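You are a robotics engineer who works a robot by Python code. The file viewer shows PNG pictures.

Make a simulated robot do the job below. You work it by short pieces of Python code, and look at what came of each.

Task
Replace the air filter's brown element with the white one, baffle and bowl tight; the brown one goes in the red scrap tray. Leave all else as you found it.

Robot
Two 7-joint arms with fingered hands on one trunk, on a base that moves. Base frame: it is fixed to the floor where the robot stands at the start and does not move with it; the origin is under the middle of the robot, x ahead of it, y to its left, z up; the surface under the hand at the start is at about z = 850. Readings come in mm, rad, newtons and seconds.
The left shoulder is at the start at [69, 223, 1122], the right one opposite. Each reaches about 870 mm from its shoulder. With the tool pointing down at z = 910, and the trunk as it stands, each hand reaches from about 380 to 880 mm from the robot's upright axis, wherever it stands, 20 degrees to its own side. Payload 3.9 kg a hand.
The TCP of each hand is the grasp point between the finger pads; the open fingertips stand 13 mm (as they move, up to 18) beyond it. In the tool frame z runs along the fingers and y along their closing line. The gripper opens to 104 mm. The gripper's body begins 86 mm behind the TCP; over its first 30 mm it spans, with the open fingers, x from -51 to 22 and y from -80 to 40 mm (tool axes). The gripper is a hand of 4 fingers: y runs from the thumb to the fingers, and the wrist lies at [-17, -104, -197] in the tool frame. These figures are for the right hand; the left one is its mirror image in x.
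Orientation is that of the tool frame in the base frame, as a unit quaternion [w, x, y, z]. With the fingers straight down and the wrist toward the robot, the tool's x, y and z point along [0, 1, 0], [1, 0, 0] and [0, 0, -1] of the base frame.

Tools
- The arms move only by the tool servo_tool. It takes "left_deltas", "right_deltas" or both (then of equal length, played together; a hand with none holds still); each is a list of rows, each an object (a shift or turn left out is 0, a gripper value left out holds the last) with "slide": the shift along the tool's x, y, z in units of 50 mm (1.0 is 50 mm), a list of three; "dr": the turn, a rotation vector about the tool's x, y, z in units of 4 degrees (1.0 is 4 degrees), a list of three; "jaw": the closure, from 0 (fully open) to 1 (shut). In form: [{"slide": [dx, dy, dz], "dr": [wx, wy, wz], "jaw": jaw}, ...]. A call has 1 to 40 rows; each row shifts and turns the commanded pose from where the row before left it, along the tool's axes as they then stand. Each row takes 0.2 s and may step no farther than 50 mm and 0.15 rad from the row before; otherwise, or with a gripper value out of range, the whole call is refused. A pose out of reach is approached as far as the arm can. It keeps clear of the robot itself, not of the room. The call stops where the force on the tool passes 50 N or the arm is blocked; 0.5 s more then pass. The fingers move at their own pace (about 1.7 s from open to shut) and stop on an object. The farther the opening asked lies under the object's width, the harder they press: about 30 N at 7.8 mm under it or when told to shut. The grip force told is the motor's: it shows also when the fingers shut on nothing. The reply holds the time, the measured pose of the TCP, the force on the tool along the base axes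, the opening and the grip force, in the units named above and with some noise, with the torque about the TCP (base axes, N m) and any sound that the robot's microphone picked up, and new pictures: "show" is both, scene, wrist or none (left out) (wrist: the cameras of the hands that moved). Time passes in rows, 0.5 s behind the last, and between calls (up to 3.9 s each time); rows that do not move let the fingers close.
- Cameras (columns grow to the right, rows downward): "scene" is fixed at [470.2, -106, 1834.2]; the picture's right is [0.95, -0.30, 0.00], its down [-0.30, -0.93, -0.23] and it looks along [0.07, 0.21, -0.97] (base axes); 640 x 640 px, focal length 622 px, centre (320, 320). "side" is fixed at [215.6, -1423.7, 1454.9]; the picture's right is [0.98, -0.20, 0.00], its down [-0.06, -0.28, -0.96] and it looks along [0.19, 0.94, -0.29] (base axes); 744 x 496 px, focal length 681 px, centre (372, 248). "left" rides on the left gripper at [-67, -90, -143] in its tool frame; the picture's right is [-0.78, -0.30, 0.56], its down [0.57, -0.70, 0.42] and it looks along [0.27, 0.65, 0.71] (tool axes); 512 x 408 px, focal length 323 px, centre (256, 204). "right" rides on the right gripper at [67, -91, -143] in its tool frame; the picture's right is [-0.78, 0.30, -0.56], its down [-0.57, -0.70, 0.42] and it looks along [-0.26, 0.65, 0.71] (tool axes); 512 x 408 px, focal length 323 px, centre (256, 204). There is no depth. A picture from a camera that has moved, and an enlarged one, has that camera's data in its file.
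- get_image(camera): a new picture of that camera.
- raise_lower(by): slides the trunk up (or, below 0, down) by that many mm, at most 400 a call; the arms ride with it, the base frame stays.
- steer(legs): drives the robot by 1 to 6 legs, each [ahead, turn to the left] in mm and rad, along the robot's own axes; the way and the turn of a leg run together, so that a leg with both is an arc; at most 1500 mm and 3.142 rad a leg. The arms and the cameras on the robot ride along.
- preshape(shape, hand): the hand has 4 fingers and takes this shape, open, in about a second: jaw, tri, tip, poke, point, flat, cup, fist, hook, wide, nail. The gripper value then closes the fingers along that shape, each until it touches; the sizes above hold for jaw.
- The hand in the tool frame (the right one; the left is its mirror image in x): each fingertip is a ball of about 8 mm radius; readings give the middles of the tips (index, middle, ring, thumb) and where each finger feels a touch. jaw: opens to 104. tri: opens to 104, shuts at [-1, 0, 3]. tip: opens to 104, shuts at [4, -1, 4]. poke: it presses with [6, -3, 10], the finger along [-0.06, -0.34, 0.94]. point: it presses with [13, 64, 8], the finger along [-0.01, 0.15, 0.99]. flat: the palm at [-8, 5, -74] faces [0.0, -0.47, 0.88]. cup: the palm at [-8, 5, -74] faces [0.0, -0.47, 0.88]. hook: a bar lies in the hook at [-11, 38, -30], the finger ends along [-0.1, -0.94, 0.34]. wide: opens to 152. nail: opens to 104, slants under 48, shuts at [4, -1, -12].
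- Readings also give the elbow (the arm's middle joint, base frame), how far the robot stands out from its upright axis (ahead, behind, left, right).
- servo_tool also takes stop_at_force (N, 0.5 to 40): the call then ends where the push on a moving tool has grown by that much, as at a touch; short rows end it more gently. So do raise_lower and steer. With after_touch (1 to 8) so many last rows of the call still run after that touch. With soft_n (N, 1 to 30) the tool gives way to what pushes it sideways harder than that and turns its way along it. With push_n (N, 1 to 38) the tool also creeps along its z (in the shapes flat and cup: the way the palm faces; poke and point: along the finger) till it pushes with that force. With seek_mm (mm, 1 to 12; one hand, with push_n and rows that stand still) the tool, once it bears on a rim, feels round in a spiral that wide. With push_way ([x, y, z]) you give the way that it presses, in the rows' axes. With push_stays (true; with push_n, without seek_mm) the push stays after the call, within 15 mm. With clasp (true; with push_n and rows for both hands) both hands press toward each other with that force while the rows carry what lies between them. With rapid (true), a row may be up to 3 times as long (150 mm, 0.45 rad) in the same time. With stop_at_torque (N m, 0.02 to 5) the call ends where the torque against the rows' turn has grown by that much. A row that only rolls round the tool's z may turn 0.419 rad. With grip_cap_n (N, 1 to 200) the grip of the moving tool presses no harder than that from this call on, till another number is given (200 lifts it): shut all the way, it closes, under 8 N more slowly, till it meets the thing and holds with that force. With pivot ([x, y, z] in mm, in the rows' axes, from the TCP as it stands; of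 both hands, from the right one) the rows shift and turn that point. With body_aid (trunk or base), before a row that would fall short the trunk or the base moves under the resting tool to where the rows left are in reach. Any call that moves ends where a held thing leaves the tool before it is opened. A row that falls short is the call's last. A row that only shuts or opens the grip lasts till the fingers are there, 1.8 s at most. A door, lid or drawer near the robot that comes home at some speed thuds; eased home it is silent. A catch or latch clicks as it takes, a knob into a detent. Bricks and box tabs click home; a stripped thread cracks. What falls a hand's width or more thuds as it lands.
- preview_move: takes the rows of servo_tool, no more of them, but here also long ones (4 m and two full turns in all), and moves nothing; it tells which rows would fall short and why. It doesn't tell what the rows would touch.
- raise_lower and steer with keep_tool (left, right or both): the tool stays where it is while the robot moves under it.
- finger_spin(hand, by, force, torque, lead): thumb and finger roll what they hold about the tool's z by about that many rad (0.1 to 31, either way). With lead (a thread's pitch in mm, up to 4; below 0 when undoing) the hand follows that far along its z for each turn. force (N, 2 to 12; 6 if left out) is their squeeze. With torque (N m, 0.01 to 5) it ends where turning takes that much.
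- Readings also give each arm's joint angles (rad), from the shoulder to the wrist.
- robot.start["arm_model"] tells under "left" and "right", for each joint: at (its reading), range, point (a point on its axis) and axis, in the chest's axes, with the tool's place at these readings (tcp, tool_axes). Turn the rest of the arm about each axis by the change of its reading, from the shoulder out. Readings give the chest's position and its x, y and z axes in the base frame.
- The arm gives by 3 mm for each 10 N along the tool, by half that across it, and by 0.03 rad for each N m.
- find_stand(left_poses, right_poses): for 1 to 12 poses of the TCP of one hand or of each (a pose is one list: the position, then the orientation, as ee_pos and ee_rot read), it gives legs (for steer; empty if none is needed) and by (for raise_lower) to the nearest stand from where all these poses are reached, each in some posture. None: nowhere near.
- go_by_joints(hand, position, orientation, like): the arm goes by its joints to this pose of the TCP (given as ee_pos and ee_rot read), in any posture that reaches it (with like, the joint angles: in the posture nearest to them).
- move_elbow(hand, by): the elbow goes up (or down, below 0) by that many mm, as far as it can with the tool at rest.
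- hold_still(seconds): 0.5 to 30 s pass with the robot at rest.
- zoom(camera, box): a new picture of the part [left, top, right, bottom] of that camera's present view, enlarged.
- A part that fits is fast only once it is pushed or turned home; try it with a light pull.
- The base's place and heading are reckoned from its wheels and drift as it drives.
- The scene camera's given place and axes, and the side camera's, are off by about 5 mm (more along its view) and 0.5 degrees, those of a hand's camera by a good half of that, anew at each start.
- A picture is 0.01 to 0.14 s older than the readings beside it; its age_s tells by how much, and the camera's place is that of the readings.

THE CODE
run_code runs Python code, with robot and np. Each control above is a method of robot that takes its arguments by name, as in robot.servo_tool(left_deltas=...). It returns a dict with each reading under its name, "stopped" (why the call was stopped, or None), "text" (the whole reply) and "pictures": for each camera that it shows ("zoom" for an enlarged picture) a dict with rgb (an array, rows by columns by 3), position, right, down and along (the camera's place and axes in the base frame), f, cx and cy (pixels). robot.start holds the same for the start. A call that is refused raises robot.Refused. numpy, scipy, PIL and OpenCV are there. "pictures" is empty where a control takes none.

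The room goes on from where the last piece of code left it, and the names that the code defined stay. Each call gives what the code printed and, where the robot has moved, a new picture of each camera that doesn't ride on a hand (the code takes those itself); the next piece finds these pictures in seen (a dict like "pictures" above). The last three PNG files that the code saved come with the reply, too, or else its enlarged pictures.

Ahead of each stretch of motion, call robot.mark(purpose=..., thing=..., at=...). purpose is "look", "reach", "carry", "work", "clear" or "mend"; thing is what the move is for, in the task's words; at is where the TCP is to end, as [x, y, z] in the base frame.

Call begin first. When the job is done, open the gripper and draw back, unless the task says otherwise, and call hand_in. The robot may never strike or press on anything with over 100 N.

Request:
begin()

```text
The code runs in /workdir/runs/start0.
time: 0.0
left_ee_pos: [445.0, 413.2, 1115.8]
left_ee_rot: [0.0, 0.708, 0.706, 0.0]
left_wrist_force: [0.2, -0.1, -0.3]
left_moment: [-0.04, -0.02, -0.04]
left_gripper_width: 103.6
left_grasp_force: 0.2
left_shape: jaw
left_fingertips: [[-12.6, 59.3, 3.0], [11.5, 60.2, 3.8], [34.8, 60.1, -0.1], [-0.2, -59.9, 1.1]]
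left_joint angles: [-0.033, 1.356, 0.709, 2.217, 1.456, -1.684, 0.494]
left_elbow: [86.7, 512.0, 1079.9]
right_ee_pos: [596.4, -21.7, 1075.3]
right_ee_rot: [0.0, 0.707, 0.707, 0.001]
right_wrist_force: [-0.1, -0.9, -0.9]
right_moment: [-0.03, 0.02, 0.01]
right_gripper_width: 103.6
right_grasp_force: 0.1
right_shape: jaw
right_fingertips: [[12.2, 58.7, 2.7], [-10.6, 60.2, 3.6], [-35.1, 58.7, 0.1], [0.4, -59.3, 0.7]]
right_joint angles: [1.562, 0.864, -1.0, 1.557, -1.969, 1.532, -2.161]
right_elbow: [345.3, -336.0, 1194.7]
trunk travel left (down, up): [-575.0, 365.0]
robot x, y, heading: [0.6, 0.1, -0.003]
stands out: [674.0, 235.0, 581.0, 413.0]
chest position: [0.4, -0.7, 1122.2]
chest axes: [[1.0, 0.0, -0.0002], [0.0, 1.0, -0.0001], [0.0002, 0.0001, 1.0]]
at 0 s; pictures: scene, side
```

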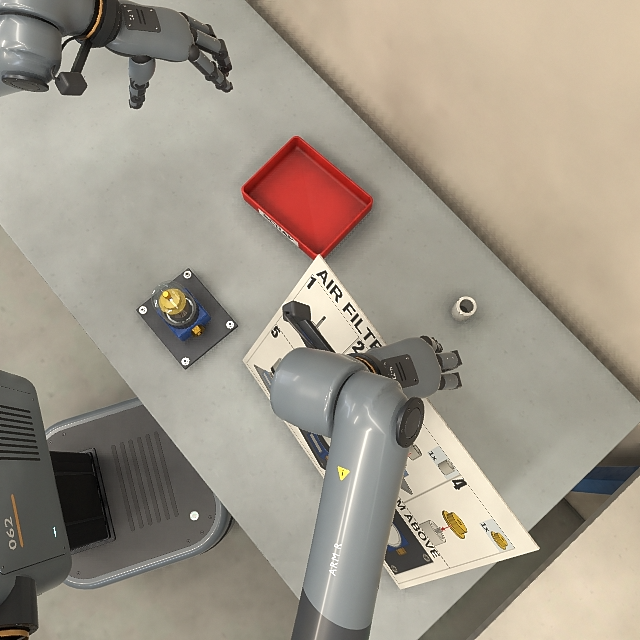

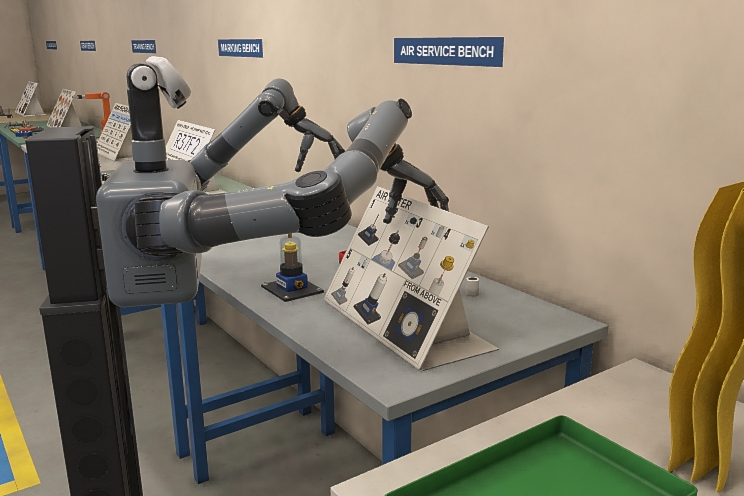

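```python
from PIL import Image
import json
def save(p,name):
    Image.fromarray(p['rgb'].astype(np.uint8)).save(name)
r=robot.zoom(camera='side',box=[320,175,500,375]); save(r['pictures']['zoom'],'a.png')
print(r['text'])
r=robot.zoom(camera='side',box=[250,215,340,305]); save(r['pictures']['zoom'],'b.png')
r=robot.zoom(camera='scene',box=[130,260,245,375]); save(r['pictures']['zoom'],'c.png')
print(robot.start.keys())
print(robot.start['arm_model'])
```

```text
2.48 times; it has an f, cx and cy of its own
dict_keys(['stopped', 'text', 'time', 'left_ee_pos', 'left_ee_rot', 'left_wrist_force', 'left_moment', 'left_gripper_width', 'left_grasp_force', 'left_shape', 'left_fingertips', 'left_joint angles', 'left_elbow', 'right_ee_pos', 'right_ee_rot', 'right_wrist_force', 'right_moment', 'right_gripper_width', 'right_grasp_force', 'right_shape', 'right_fingertips', 'right_joint angles', 'right_elbow', 'trunk travel left (down, up)', 'robot x, y, heading', 'stands out', 'chest position', 'chest axes', 'pictures', 'arm_model'])
{'left': {'at': [-0.03264, 1.35647, 0.7086, 2.21622, 1.45526, -1.68372, 0.49358], 'range': [[-1.15192, 2.96706], [-0.40143, 2.56563], [-2.56563, 2.56563], [0.03491, 2.51327], [-2.86234, 2.86234], [-2.00713, 2.00713], [-3.00197, 3.00197]], 'point': [[69.8, 153.4, 0.1], [69.1, 222.9, 0.1], [67.7, 307.7, -18.3], [87.7, 509.8, -43.0], [170.0, 484.3, 30.1], [339.5, 429.2, 190.6], [372.6, 429.2, 146.7]], 'axis': [[0.0001, -0.9553, -0.2956], [0.9995, 0.0097, -0.031], [0.016, -0.9771, 0.2123], [0.629, -0.1552, -0.7617], [-0.6306, 0.4712, -0.6167], [-0.3791, -0.8803, -0.285], [-0.6019, 0.0006, 0.7986]], 'slides': [False, False, False, False, False, False, False], 'tcp': [443.9, 412.3, -5.9], 'tool_axes': [[0.0009, 1.0, -0.0001], [1.0, -0.0009, 0.0], [0.0, -0.0001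, -1.0]]}, 'right': {'at': [1.56277, 0.86376, -1.00007, 1.55614, -1.96856, 1.53327, -2.16054], 'range': [[-1.15192, 2.96706], [-0.40143, 2.56563], [-2.56563, 2.56563], [0.03491, 2.51327], [-2.86234, 2.86234], [-2.00713, 2.00713], [-3.00197, 3.00197]], 'point': [[69.8, -153.7, 0.1], [90.3, -217.2, 19.5], [163.7, -261.6, 32.7], [348.3, -340.4, 72.3], [424.1, -265.5, 110.0], [491.4, -38.8, 149.8], [524.5, -38.8, 105.9]], 'axis': [[-0.0001, -0.9554, 0.2954], [-0.0079, -0.2954, -0.9553], [0.8452, -0.5126, 0.1515], [-0.2821, -0.187, 0.941], [0.4664, 0.8304, 0.3049], [-0.6636, 0.5563, -0.5001], [0.602, 0.0003, -0.7985]], 'slides': [False, False, False, False, False, False, False], 'tcp': [595.8, -21.9, -46.7], 'tool_axes': [[0.0, 1.0, 0.0003], [1.0, 0.0, 0.0002], [0.0002, 0.0003, -1.0]]}}
at 0 s; pictures: a.png, b.png, c.png
```

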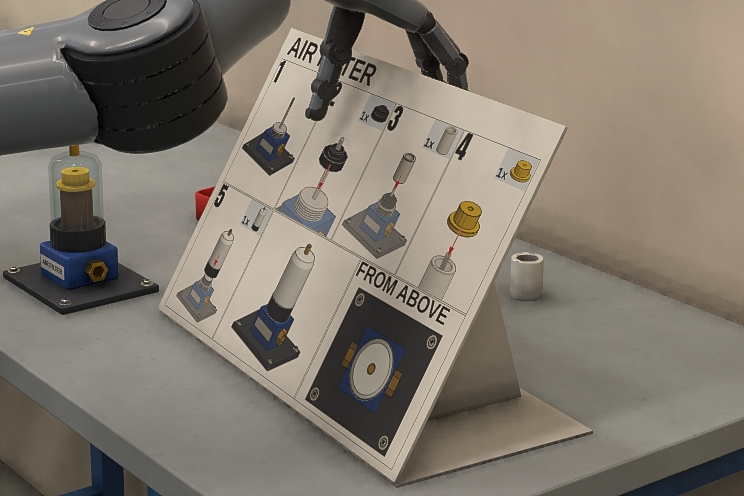

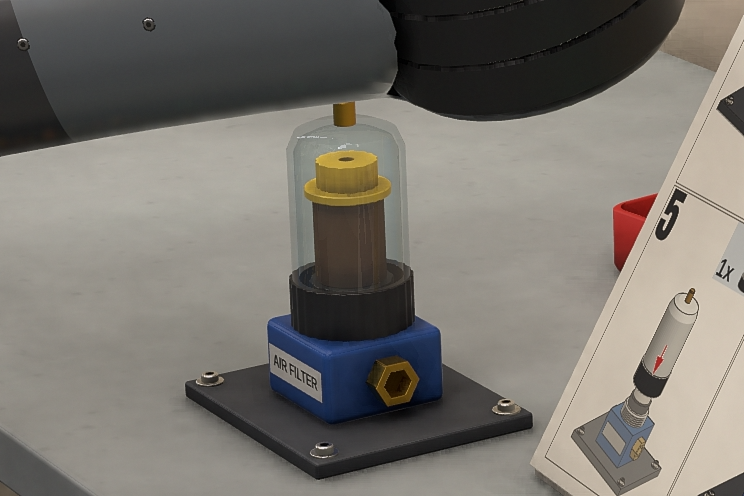

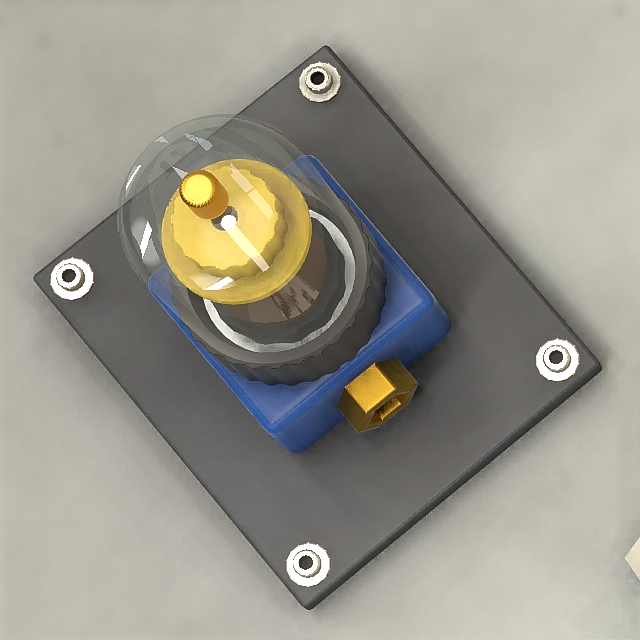

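```python
r=robot.zoom(camera='side',box=[345,195,440,290]); save(r['pictures']['zoom'],'a.png')
r=robot.zoom(camera='side',box=[400,205,495,300]); save(r['pictures']['zoom'],'b.png')
r=robot.zoom(camera='scene',box=[425,270,505,350]); save(r['pictures']['zoom'],'c.png')
```

```text
at 0 s; pictures: a.png, b.png, c.png
```

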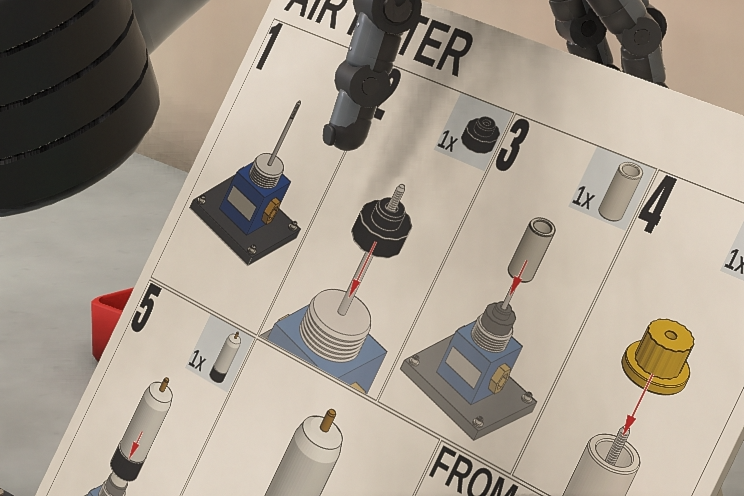

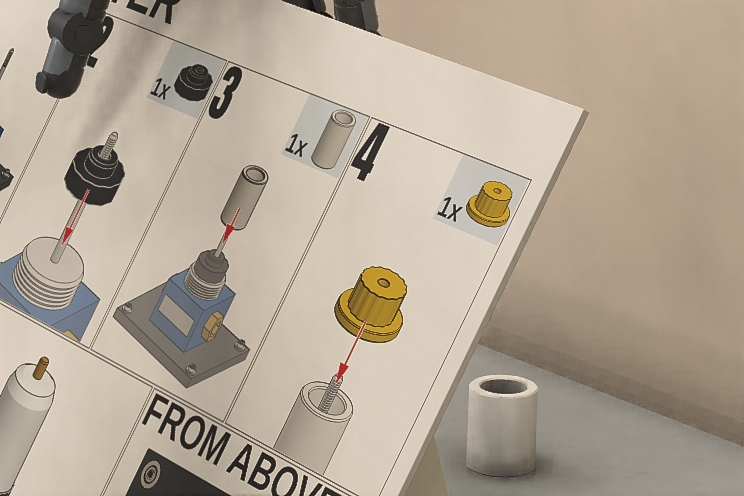

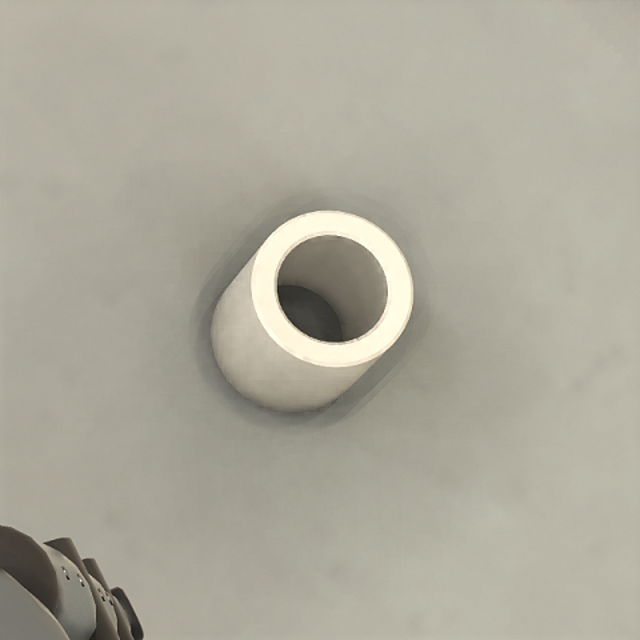

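```python
r=robot.get_image(camera='left'); pl=r['pictures']['left']; save(pl,'a.png')
r=robot.get_image(camera='right'); pr=r['pictures']['right']; save(pr,'b.png')
r=robot.zoom(camera='side',box=[320,245,440,365]); save(r['pictures']['zoom'],'c.png')
print({k:v for k,v in pl.items() if k!='rgb'})
print({k:v for k,v in pr.items() if k!='rgb'})
for c in ['scene','side']: print({k:v for k,v in robot.start['pictures'][c].items() if k!='rgb'})
```

```text
{'position': array([ 353.6,  347.2, 1259.4]), 'right': array([-0.2975, -0.7749, -0.5578]), 'down': array([-0.7001,  0.5743, -0.4244]), 'along': array([ 0.6491,  0.2643, -0.7133]), 'f': 322.8, 'cx': 256.0, 'cy': 204.0, 'age_s': 0.025}
{'position': array([ 506.6,   45.5, 1218.7]), 'right': array([ 0.296 , -0.7755,  0.5577]), 'down': array([-0.7023, -0.5724, -0.4232]), 'along': array([ 0.6474, -0.2664, -0.714 ]), 'f': 322.8, 'cx': 256.0, 'cy': 204.0, 'age_s': 0.046}
{'position': array([ 470.2, -106. , 1834.2]), 'right': array([ 0.9527, -0.304 ,  0.    ]), 'down': array([-0.2962, -0.9282, -0.2251]), 'along': array([ 0.0684,  0.2145, -0.9743]), 'f': 622.5, 'cx': 320.0, 'cy': 320.0, 'age_s': 0.112}
{'position': array([  215.6, -1423.7,  1454.9]), 'right': array([ 0.9804, -0.1973,  0.    ]), 'down': array([-0.0571, -0.284 , -0.9571]), 'along': array([ 0.1888,  0.9383, -0.2897]), 'f': 681.4, 'cx': 372.0, 'cy': 248.0, 'age_s': 0.123}
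at 0 s; pictures: a.png, b.png, c.png
```

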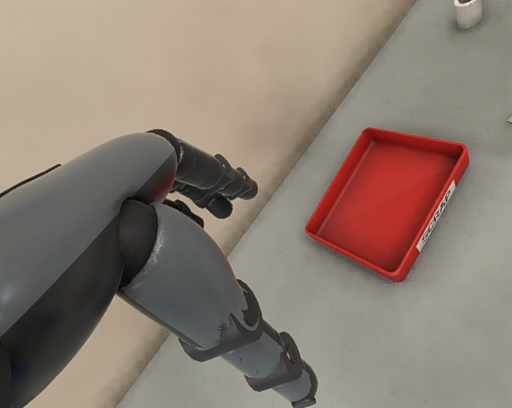

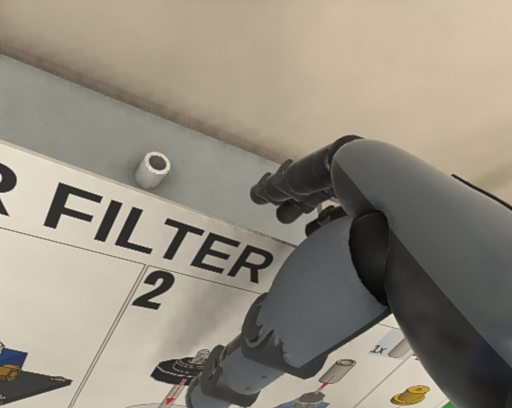

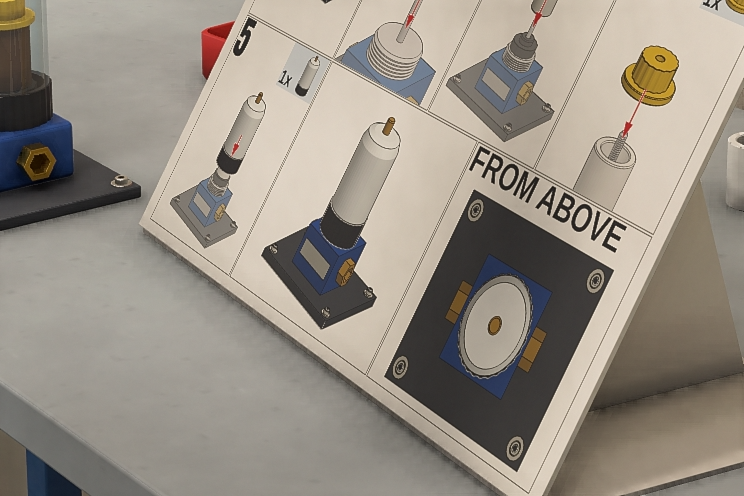

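```python
def ray(p,u,v):
    d=np.array(p['along'])+np.array(p['right'])*(u-p['cx'])/p['f']+np.array(p['down'])*(v-p['cy'])/p['f']
    return np.array(p['position'],float),d/np.linalg.norm(d)
def tri(*obs):
    A=np.zeros((3,3));b=np.zeros(3);rs=[]
    for p,u,v in obs:
        o,d=ray(p,u,v);M=np.eye(3)-np.outer(d,d);A+=M;b+=M@o;rs.append((o,M))
    x=np.linalg.solve(A,b)
    return x.round(1),[round(float(np.linalg.norm(M@(x-o))),1) for o,M in rs]
def onz(p,u,v,z):
    o,d=ray(p,u,v);return (o+d*(z-o[2])/d[2]).round(1)
def proj(p,x):
    d=np.array(x,float)-np.array(p['position']);z=d@np.array(p['along'])
    return np.array([p['cx']+p['f']*(d@np.array(p['right']))/z,p['cy']+p['f']*(d@np.array(p['down']))/z]).round(1)
S1=robot.zoom(camera='side',box=[250,215,340,305])['pictures']['zoom']
T1=robot.zoom(camera='scene',box=[130,260,245,375])['pictures']['zoom']
S2=robot.zoom(camera='side',box=[400,205,495,300])['pictures']['zoom']
T2=robot.zoom(camera='scene',box=[425,270,505,350])['pictures']['zoom']
print('baffle top',tri((S1,346,159),(T1,229,218)))
print('screw near',tri((S1,324,446),(T1,306,563)))
print('screw right',tri((S1,506,403),(T1,556,357)))
print('screw left',tri((S1,208,375),(T1,69,275)))
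print('corner near top',tri((S1,318,464),(T1,309,608)))
print('corner right top',tri((S1,533,413),(T1,601,368)))
print('corner left top',tri((S1,185,382),(T1,34,277)))
print('white top',tri((S2,503,385),(T2,332,288)), tri((S2,503,385),(T2,332,288),(pr,156,162)), tri((T2,332,288),(pr,156,162)))
print(S1['f'],T1['f'],S2['f'],T2['f'])
sc=robot.start['pictures']['scene']; sd=robot.start['pictures']['side']
for nm,(u,v) in dict(t1=(297,136),t2=(373,201),t3=(320,261),t4=(242,193)).items(): print(nm,onz(sc,u,v,880))
print('tray', tri((sc,297,137),(pl,366,128)),tri((sc,373,201),(pl,467,146)),tri((sc,242,193),(pl,402,276)))
print('board top L',tri((sc,320,254),(sd,377,186)),'top R',tri((sc,539,548),(sd,489,226)),'bot L',tri((sc,243,360),(sd,324,298)),'bot R',tri((sc,402,588),(sd,419,367)))
for (u,v) in [(0,225),(130,385),(300,600),(248,0),(640,403),(420,640)]: print('edge',onz(sc,u,v,850))
```

```text
baffle top (array([336.4, 174.4, 983.7]), [2.2, 2.2])
screw near (array([316.3, 106.5, 875.4]), [1.0, 1.0])
screw right (array([399.4, 141.7, 876.5]), [0.7, 0.7])
screw left (array([272.4, 207.6, 875.3]), [1.8, 1.8])
corner near top (array([312.9,  94.8, 871.8]), [1.3, 1.3])
corner right top (array([410.6, 135.6, 873.2]), [0.6, 0.6])
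corner left top (array([262. , 211.3, 871.3]), [1.7, 1.7])
white top (array([758.1,  50.3, 907.2]), [1.7, 1.7]) (array([758.9,  57.9, 901.3]), [5.1, 6.2, 7.4]) (array([765.3,  59.9, 883.5]), [5.3, 5.3])
3755.1 3464.5 3557.5 4980.3
t1 [597.1 419.7 880. ]
t2 [681.4 269.1 880. ]
t3 [566.8 196.9 880. ]
t4 [479.9 348.3 880. ]
tray (array([ 565.7,  318.4, 1037.1]), [14.8, 14.8]) (array([627.9, 235.3, 887.6]), [56.3, 56.3]) (array([483.8, 360.1, 862.2]), [4.8, 4.8])
board top L (array([ 542. ,  126.7, 1128.6]), [2.3, 2.3]) top R (array([ 670. , -262.5, 1125.5]), [1.9, 1.9]) bot L (array([403. ,  81.2, 873.2]), [0.7, 0.7]) bot R (array([ 529.8, -308.1,  872.5]), [0.0, 0.0])
edge [ 76.4 430.6 850. ]
edge [220.3 101.5 850. ]
edge [ 382.9 -282.8  850. ]
edge [596.8 727.1 850. ]
edge [ 978.5 -170.2  850. ]
edge [ 532.7 -387.2  850. ]
at 0 s; pictures: 012_zoom.png, 013_zoom.png, 014_zoom.png
```

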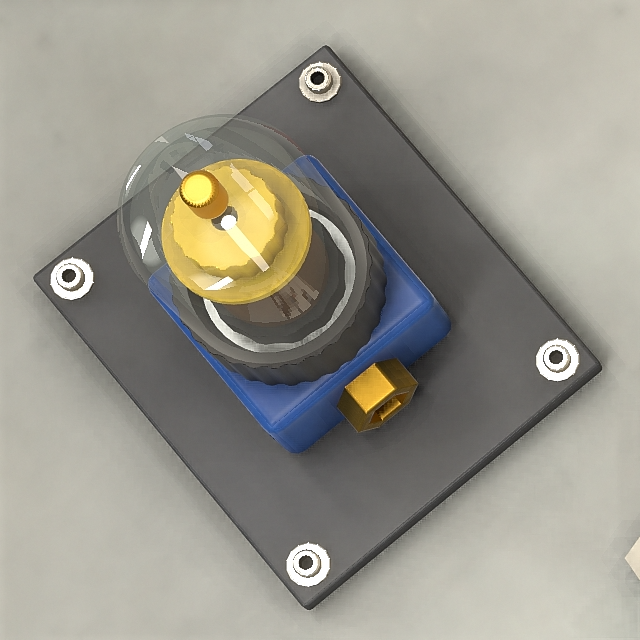

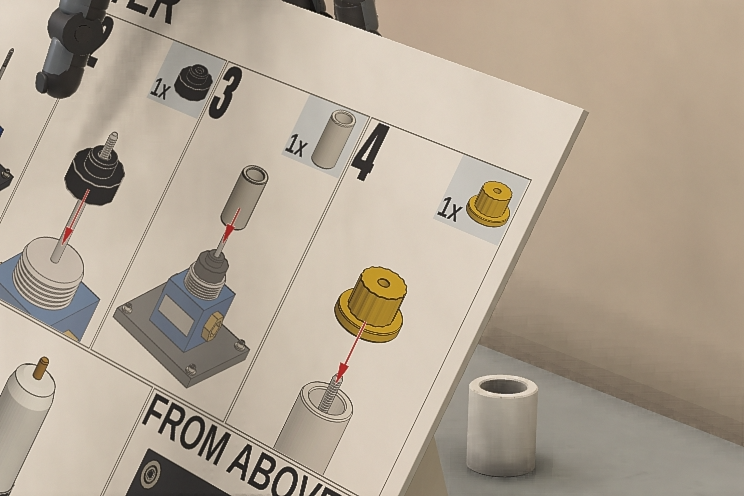

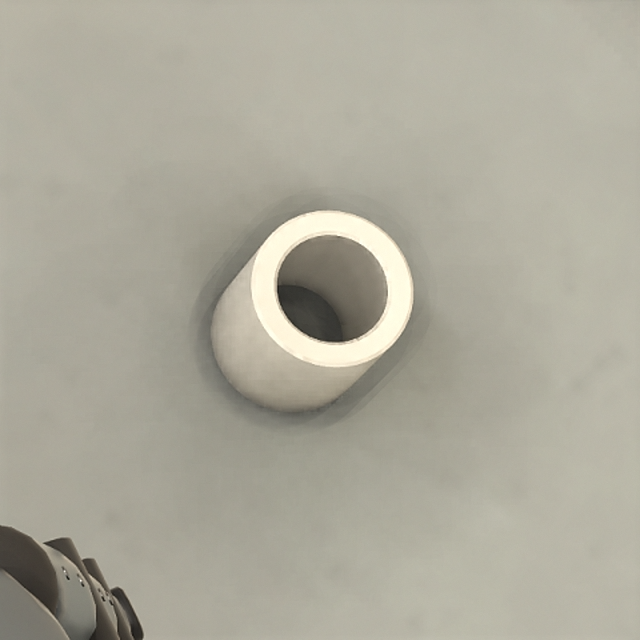

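```python
from scipy.spatial.transform import Rotation as Rot
import cv2
def q2R(q): return Rot.from_quat([q[1],q[2],q[3],q[0]]).as_matrix()
def R2q(R):
    x,y,z,w=Rot.from_matrix(R).as_quat(); return [float(w),float(x),float(y),float(z)]
def tips(r,h):
    R=q2R(r[h+'_ee_rot']);p=np.array(r[h+'_ee_pos']);return np.array([p+R@np.array(t) for t in r[h+'_fingertips']])
def overlay(p,pts,name,rad=8):
    im=np.ascontiguousarray(p['rgb'].astype(np.uint8)).copy()
    for x in pts:
        u,v=proj(p,x); d=(np.array(x)-p['position'])@p['along']
        cv2.circle(im,(int(round(u)),int(round(v))),max(1,int(round(rad*p['f']/d))),(0,255,0),1)
    Image.fromarray(im).save(name)
st=robot.start
TL=tips(st,'left');TR=tips(st,'right')
print(TL,TR)
Z1=robot.zoom(camera='scene',box=[115,10,245,140])['pictures']['zoom'];overlay(Z1,TL,'a.png')
Z2=robot.zoom(camera='side',box=[270,110,375,180])['pictures']['zoom'];overlay(Z2,TL,'b.png')
Z3=robot.zoom(camera='side',box=[360,165,465,235])['pictures']['zoom'];overlay(Z3,TR,'c.png')
```

```text
[[ 504.26411924  400.43229969 1112.8       ]
 [ 505.23229089  424.5296573  1112.        ]
 [ 505.19820346  447.82984695 1115.9       ]
 [ 385.0996739   413.16944883 1114.7       ]] [[ 655.10374803   -9.49625197 1072.70028819]
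 [ 656.60504232  -32.29495768 1071.77016272]
 [ 655.10011784  -56.79988216 1075.23338065]
 [ 537.10104902  -21.29895098 1074.51669172]]
at 0 s; pictures: a.png, b.png, c.png
```

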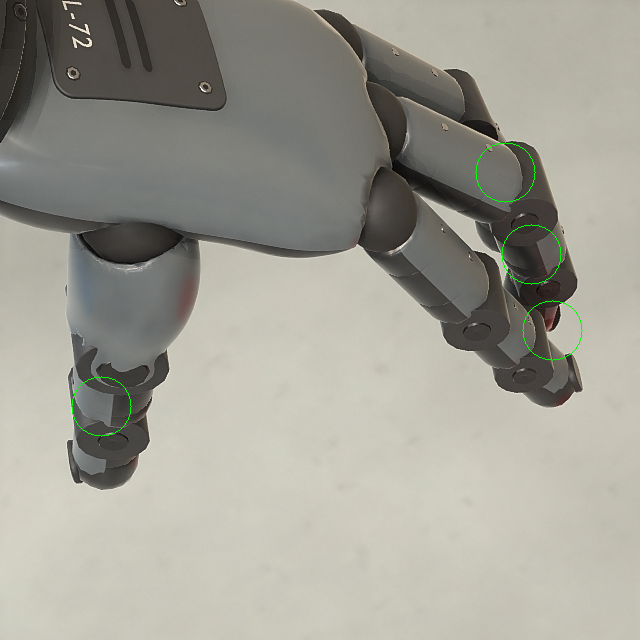

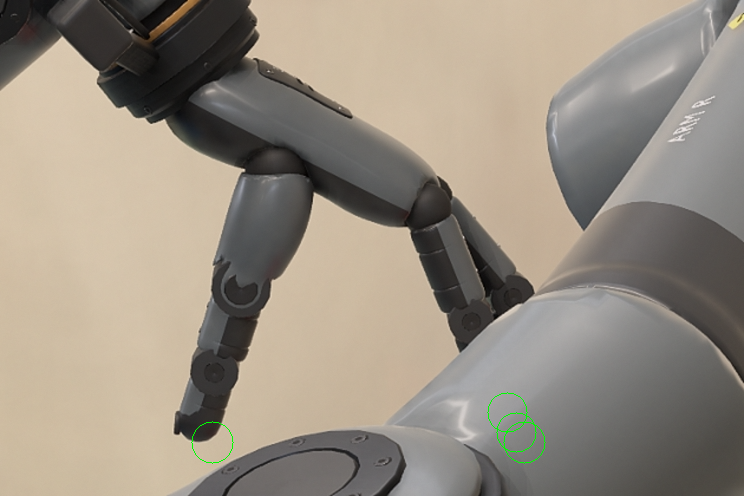

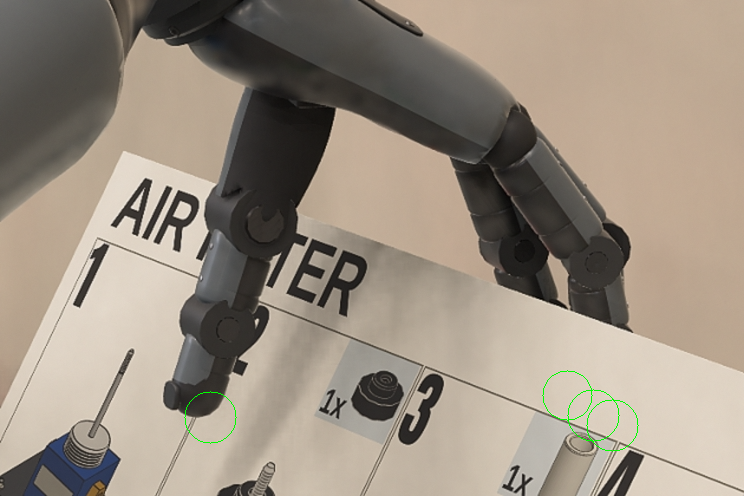

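```python
ZL1=robot.zoom(camera='left',box=[290,110,490,290])['pictures']['zoom'];save(ZL1,'a.png')
ZT=robot.zoom(camera='scene',box=[235,128,385,278])['pictures']['zoom'];save(ZT,'b.png')
ZL2=robot.zoom(camera='left',box=[170,150,400,408])['pictures']['zoom'];overlay(ZL2,TL,'c.png')
print(ZL1['rgb'].shape,ZL2['rgb'].shape)
```

```text
(408, 512, 3) (408, 512, 3)
at 0 s; pictures: a.png, b.png, c.png
```

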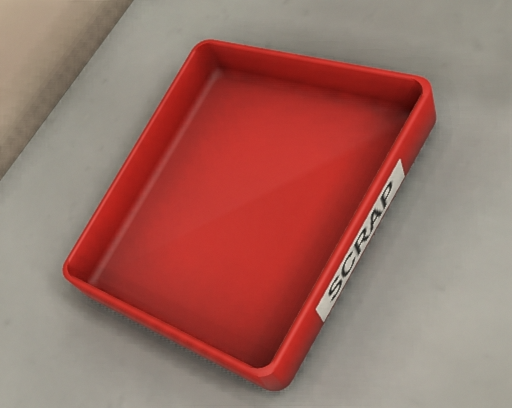

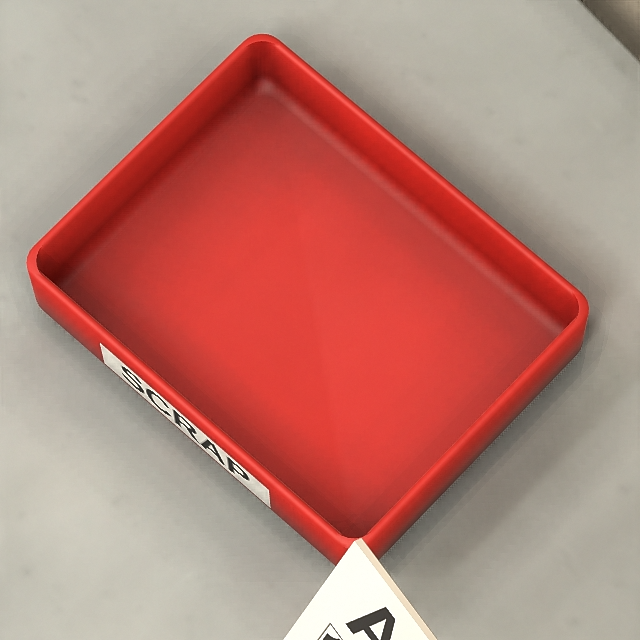

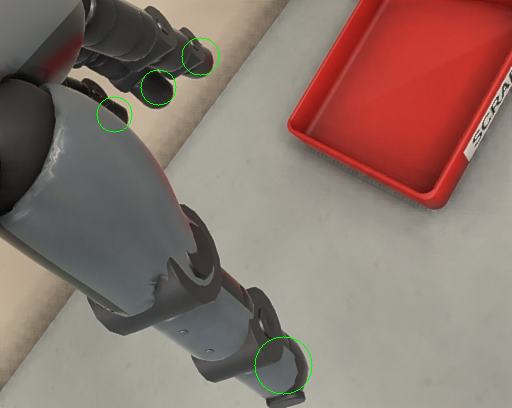

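```python
ZL3=robot.zoom(camera='left',box=[427,0,512,68])['pictures']['zoom'];save(ZL3,'a.png')
ZR1=robot.zoom(camera='right',box=[110,130,320,240])['pictures']['zoom'];overlay(ZR1,TR,'b.png')
ZS4=robot.zoom(camera='scene',box=[390,315,490,415])['pictures']['zoom'];overlay(ZS4,TR,'c.png')
```

```text
at 0 s; pictures: a.png, b.png, c.png
```

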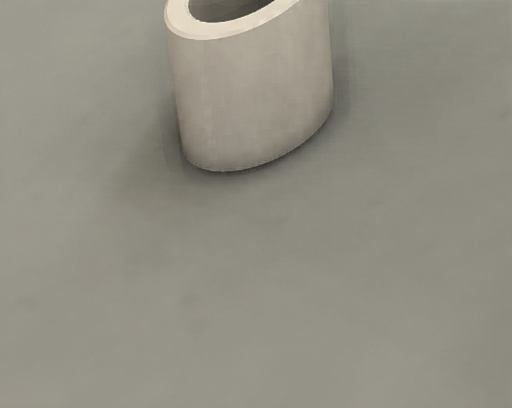

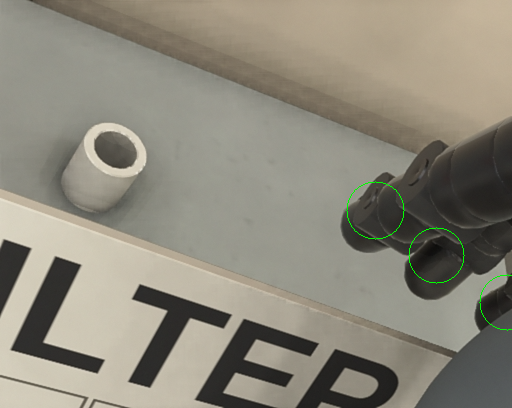

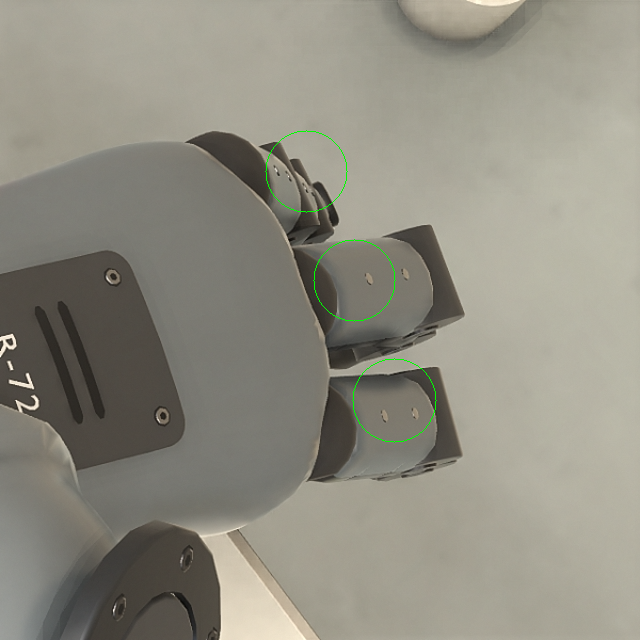

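```python
from scipy.optimize import least_squares
CAMS=['scene','side','left','right']
COR={c:np.zeros(6) for c in CAMS}
def cor(p,c,x=None):
    x=COR[c] if x is None else x
    B=np.array([p['right'],p['down'],p['along']]).T
    U,_,Vt=np.linalg.svd(B);B=U@Vt
    B2=B@Rot.from_rotvec(x[3:]).as_matrix()
    q=dict(p);q['position']=np.array(p['position'])+B@x[:3];q['right'],q['down'],q['along']=B2.T
    return q
def projf(p,x):
    d=np.array(x,float)-p['position'];z=d@p['along']
    return np.array([p['cx']+p['f']*(d@p['right'])/z,p['cy']+p['f']*(d@p['down'])/z])
OBS=[];KNOWN={};EXTRA=[]
def ob(c,p,u,v,n,s): OBS.append((c,{k:v_ for k,v_ in p.items() if k!='rgb'},u,v,n,s))
for i,n in enumerate(['Li','Lm','Lr','Lt']): KNOWN[n]=TL[i]
for i,n in enumerate(['Ri','Rm','Rr','Rt']): KNOWN[n]=TR[i]
ob('scene',Z1,107,461,'Lt',5);ob('scene',Z1,547,379,'Li',5);ob('side',Z2,200,421,'Lt',3);ob('side',Z3,197,391,'Rt',3)
ob('scene',ZS4,296,210,'Ri',12)
ob('left',ZL2,201,57,'Li',2);ob('left',ZL2,156,90,'Lm',2);ob('left',ZL2,280,370,'Lt',4)
ob('right',ZR1,369,224,'Ri',3);ob('right',ZR1,432,272,'Rm',3)
for n,a,b in [('baf',(346,159),(229,218)),('s1',(324,446),(306,563)),('s2',(506,403),(556,357)),('s3',(208,375),(69,275)),('c1',(318,464),(309,608)),('c2',(533,413),(601,368)),('c3',(185,382),(34,277))]:
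    ob('side',S1,*a,n,2);ob('scene',T1,*b,n,2)
ob('side',S2,503,385,'wt',2);ob('scene',T2,332,288,'wt',2);ob('right',ZR1,115,150,'wt',1.5)
ob('side',S2,502,465,'wb',3);ob('scene',T2,288,334,'wb',4);ob('left',ZL3,257,125,'wb',5);ob('right',ZR1,90,187,'wb',3)
for n,a,b in [('t1',(68,272),(261,39)),('t2',(205,43),(585,305)),('t4',(268,372),(33,262)),('lab1',(316,310),(100,343)),('lab2',(401,158),(269,490))]:
    ob('left',ZL1,*a,n,2.5);ob('scene',ZT,*b,n,3)
ob('scene',ZT,359,540,'bTL',3);ob('side',Z3,122,151,'bTL',3)
ob('scene',sc,539,548,'bTR',1);ob('side',S2,585,110,'bTR',3)
ob('scene',sc,243,360,'bBL',1);ob('side',S1,531,464,'bBL',3)
ob('scene',sc,402,588,'bBR',1);ob('side',sd,419,367,'bBR',1)
EXTRA+= [lambda P:(P['s1'][2]-P['s2'][2])/.3,lambda P:(P['s1'][2]-P['s3'][2])/.3,lambda P:(P['c1'][2]-P['c2'][2])/.3,lambda P:(P['c1'][2]-P['c3'][2])/.3,
 lambda P:(P['bTL'][2]-P['bTR'][2])/1,lambda P:(P['bBL'][2]-P['bBR'][2])/1,lambda P:(P['t1'][2]-P['t2'][2])/.5,lambda P:(P['t1'][2]-P['t4'][2])/.5,
 lambda P:(P['wt'][0]-P['wb'][0])/.3,lambda P:(P['wt'][1]-P['wb'][1])/.3,
 lambda P:(P['baf'][0]-(P['s2'][0]+P['s3'][0])/2)/.3,lambda P:(P['baf'][1]-(P['s2'][1]+P['s3'][1])/2)/.3]
PTS={}
def BA(verbose=True):
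    names=sorted({o[4] for o in OBS}-set(KNOWN))
    x0=[COR[c] for c in CAMS]
    for n in names: x0.append(PTS[n] if n in PTS else tri(*[(cor(o[1],o[0]),o[2],o[3]) for o in OBS if o[4]==n])[0])
    x0=np.concatenate(x0)
    sig={'scene':[5,5,8,.0087,.0087,.0087],'side':[5,5,8,.0087,.0087,.0087],'left':[2.5,2.5,3,.005,.005,.005],'right':[2.5,2.5,3,.005,.005,.005]}
    def f(x):
        C={c:x[6*i:6*i+6] for i,c in enumerate(CAMS)};P=dict(KNOWN);P.update({n:x[24+3*i:27+3*i] for i,n in enumerate(names)})
        r=[(projf(cor(p,c,C[c]),P[n])-[u,v])/s for c,p,u,v,n,s in OBS]
        r+=[C[c]/sig[c] for c in CAMS]+[np.atleast_1d(e(P)) for e in EXTRA]
        return np.concatenate(r)
    s=least_squares(f,x0,x_scale=np.array([1,1,1,.002,.002,.002]*4+[1]*(3*len(names))),loss='soft_l1',f_scale=2)
    cov=np.linalg.pinv(s.jac.T@s.jac);sd_=np.sqrt(np.diag(cov))
    for i,c in enumerate(CAMS): COR[c]=s.x[6*i:6*i+6]
    for i,n in enumerate(names):
        PTS[n]=s.x[24+3*i:27+3*i]
        if verbose: print(n,PTS[n].round(1),sd_[24+3*i:27+3*i].round(1))
    if verbose:
        for c in CAMS: print(c,COR[c][:3].round(1),np.degrees(COR[c][3:]).round(2))
        print([(o[0],o[4],s.fun[2*i:2*i+2].round(1).tolist()) for i,o in enumerate(OBS) if abs(s.fun[2*i:2*i+2]).max()>1.5])
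BA()
```

```text
bBL [405.9  94.4 857.7] [1.3 2.1 1.9]
bBR [ 534.  -302.8  858.2] [1.8 2.2 2. ]
bTL [ 548.3  140.9 1115.4] [0.9 1.5 1.2]
bTR [ 675.9 -258.5 1115.2] [1.5 1.9 1.3]
baf [338.7 189.9 971.3] [0.9 1.2 1.4]
c1 [314.8 108.4 858.9] [1.  1.3 1.4]
c2 [414.  150.6 858.9] [0.9 1.2 1.4]
c3 [263.4 227.4 858.9] [1.1 1.4 1.4]
lab1 [503.3 328.8 877.6] [1.3 1.4 3.4]
lab2 [547.7 250.4 878.5] [1.3 1.2 2.9]
s1 [318.2 120.3 862.7] [1.  1.3 1.4]
s2 [402.9 156.5 862.7] [0.9 1.2 1.4]
s3 [274.2 223.5 862.7] [1.  1.3 1.4]
t1 [600.2 430.1 884.9] [1.5 1.6 2.4]
t2 [685.9 282.3 884.9] [1.6 1.4 2.4]
t4 [487.  365.3 884.9] [1.2 1.3 2.4]
wb [768.7  64.  850.7] [1.2 1.2 1.8]
wt [768.6  63.9 890.2] [1.2 1.2 1.6]
scene [-0.7 -4.7 -6.5] [0.4  0.11 0.06]
side [2.2 2.4 0.1] [-0.22  0.05  0.46]
left [ 0.  -0.3 -0.4] [ 0.22  0.09 -0.06]
right [ 1.1 -3.5  0.9] [0.17 0.12 0.01]
[]
at 0 s; pictures: none, as the robot has not moved
```

```python
def circ(c,r,z,n=72):
    a=np.linspace(0,2*np.pi,n);return np.c_[c[0]+r*np.cos(a),c[1]+r*np.sin(a),np.full(n,z)]
def draw(p,cam,curves,name,scale=1):
    q=cor(p,cam);im=np.ascontiguousarray(p['rgb'].astype(np.uint8)).copy()
    if scale!=1: im=cv2.resize(im,None,fx=scale,fy=scale,interpolation=cv2.INTER_CUBIC)
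    for c in curves:
        uv=np.array([projf(q,x) for x in c])*scale
        cv2.polylines(im,[np.round(uv*16).astype(np.int32)],False,(0,255,0),1,cv2.LINE_AA,4)
    Image.fromarray(im).save(name)
AX=PTS['baf'][:2].copy()
S0=robot.zoom(camera='side',box=[250,222,330,290])['pictures']['zoom']
T0=robot.zoom(camera='scene',box=[135,265,225,355])['pictures']['zoom']
draw(S0,'side',[circ(AX,14,971.3),circ(AX,19.7,958.5),circ(AX,19.7,955.5),circ(AX,28,916.5),circ(AX,28,895.5),circ(AX,26.7,978),circ(AX,5,987)],'a.png',1.6)
draw(T0,'scene',[circ(AX,14,971.3),circ(AX,19.7,958.5),circ(AX,28,916.5),circ(AX,26.7,978),circ(AX,4.5,1000)],'b.png',1.4)
save(S0,'c.png')
AM=robot.start['arm_model']
def fk(h,q,chest=np.array([0.4,-0.7,1122.2])):
    m=AM[h];R=np.eye(3);t=np.zeros(3);pts=[]
    for i in range(7):
        p=np.array(m['point'][i]);a=np.array(m['axis'][i]);a=a/np.linalg.norm(a)
        pts.append(R@p+t+chest)
        Ri=Rot.from_rotvec(a*(q[i]-m['at'][i])).as_matrix()
        t=R@(p-Ri@p)+t;R=R@Ri
    return R@np.array(m['tcp'])+t+chest,R@np.array(m['tool_axes']).T,np.array(pts)
def ik(h,p,R,q0,chest=np.array([0.4,-0.7,1122.2]),w=0.02):
    rg=np.array(AM[h]['range']);q0=np.clip(q0,rg[:,0]+.02,rg[:,1]-.02)
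    def f(q):
        a,b,_=fk(h,q,chest);return np.r_[(a-p)/10,Rot.from_matrix(b@R.T).as_rotvec()*20,w*(q-q0)]
    s=least_squares(f,q0,bounds=(rg[:,0]+.01,rg[:,1]-.01));return s.x,np.linalg.norm(s.fun[:6])
def RD(yaw,tilt=0):
    # yaw (deg, CCW from above) of the closing line; tilt (deg) about the closing line, wrist toward tool +x
    R0=np.array([[0,1,0],[1,0,0],[0,0,-1.]]).T
    return Rot.from_euler('z',yaw,degrees=True).as_matrix()@R0@Rot.from_euler('y',-tilt,degrees=True).as_matrix()
q0=np.array(st['left_joint angles'])
for dz in [0,100,200]:
  q=q0.copy()
  for yaw in [0,-30,-60,-90,-120,-150,-180]:
    ch=np.array([0.4,-0.7,1122.2+dz]);q,e=ik('left',np.r_[AX,960],RD(yaw),q,ch);print(dz,yaw,round(e,2),q.round(2),fk('left',q,ch)[2][[3,5]].round())  if 0 else print(dz,yaw,round(e,2),q.round(2),fk('left',q,ch)[2][3].round(),fk('left',q,ch)[2][5].round())
```

```text
0 0 8.74 [-1.14  2.11  1.33  2.5   1.57 -1.21  1.22] [ 142.  471. 1247.] [ 360.  199. 1190.]
0 -30 6.87 [-1.14  1.86  1.26  2.5   1.85 -0.91  0.35] [  79.  494. 1222.] [ 355.  281. 1173.]
0 -60 3.14 [-1.14  1.78  1.26  2.5   2.15 -0.87 -0.35] [  58.  498. 1213.] [ 346.  303. 1158.]
0 -90 0.0 [-1.1   1.84  1.25  2.46  2.36 -0.98 -0.89] [  75.  495. 1220.] [ 356.  294. 1157.]
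0 -120 0.0 [-1.14  2.07  1.29  2.26  2.56 -1.22 -1.4 ] [ 133.  475. 1243.] [ 406.  272. 1157.]
0 -150 0.0 [-1.14  2.28  1.3   2.14  2.6  -1.45 -1.79] [ 183.  446. 1258.] [ 438.  228. 1157.]
0 -180 0.0 [-1.14  2.43  1.34  2.12  2.53 -1.64 -2.13] [ 217.  417. 1267.] [ 443.  173. 1157.]
100 0 3.95 [-0.41 -0.39 -0.54  2.5  -0.67 -1.67 -0.12] [  1.  95. 969.] [ 279.  175. 1157.]
100 -30 4.51 [-0.12 -0.39 -0.14  2.5  -0.13 -2.   -0.63] [ 70. 109. 955.] [ 317.  245. 1156.]
100 -60 5.11 [-0.19 -0.39 -0.07  2.5   0.14 -2.   -1.05] [ 55. 110. 954.] [ 319.  262. 1124.]
100 -90 0.62 [-0.08  0.42  0.09  2.5   1.3  -2.   -0.79] [ 75. 343. 958.] [ 364.  297. 1154.]
100 -120 0.0 [ 0.06  0.69 -0.02  2.39  1.62 -2.   -1.06] [ 118.  404. 1000.] [ 405.  272. 1157.]
100 -150 0.0 [ 0.3   0.93 -0.28  2.3   1.85 -2.   -1.41] [ 175.  442. 1061.] [ 438.  228. 1157.]
100 -180 0.0 [ 0.63  1.09 -0.65  2.28  1.94 -2.   -1.79] [ 229.  452. 1129.] [ 443.  173. 1157.]
200 0 0.0 [-0.77 -0.17 -0.49  2.5  -0.35 -1.19 -0.05] [-100.  141. 1095.] [ 234.  207. 1157.]
200 -30 0.58 [-0.59 -0.39 -0.21  2.5   0.05 -1.52 -0.8 ] [ -38.   99. 1080.] [ 263.  256. 1155.]
200 -60 0.0 [-0.39 -0.22 -0.02  2.46  0.44 -1.84 -1.07] [  -4.  157. 1048.] [ 301.  289. 1157.]
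200 -90 0.0 [-0.24  0.1   0.    2.36  0.84 -2.   -1.2 ] [  28.  250. 1036.] [ 356.  294. 1157.]
200 -120 0.0 [-0.08  0.48 -0.14  2.25  1.24 -2.   -1.35] [  75.  353. 1063.] [ 406.  272. 1157.]
200 -150 0.0 [ 0.14  0.75 -0.39  2.17  1.48 -2.   -1.62] [ 139.  409. 1110.] [ 438.  228. 1157.]
200 -180 0.0 [ 0.43  0.92 -0.73  2.16  1.57 -2.   -1.94] [ 201.  430. 1162.] [ 443.  173. 1157.]
at 0 s; pictures: a.png, b.png, c.png
```

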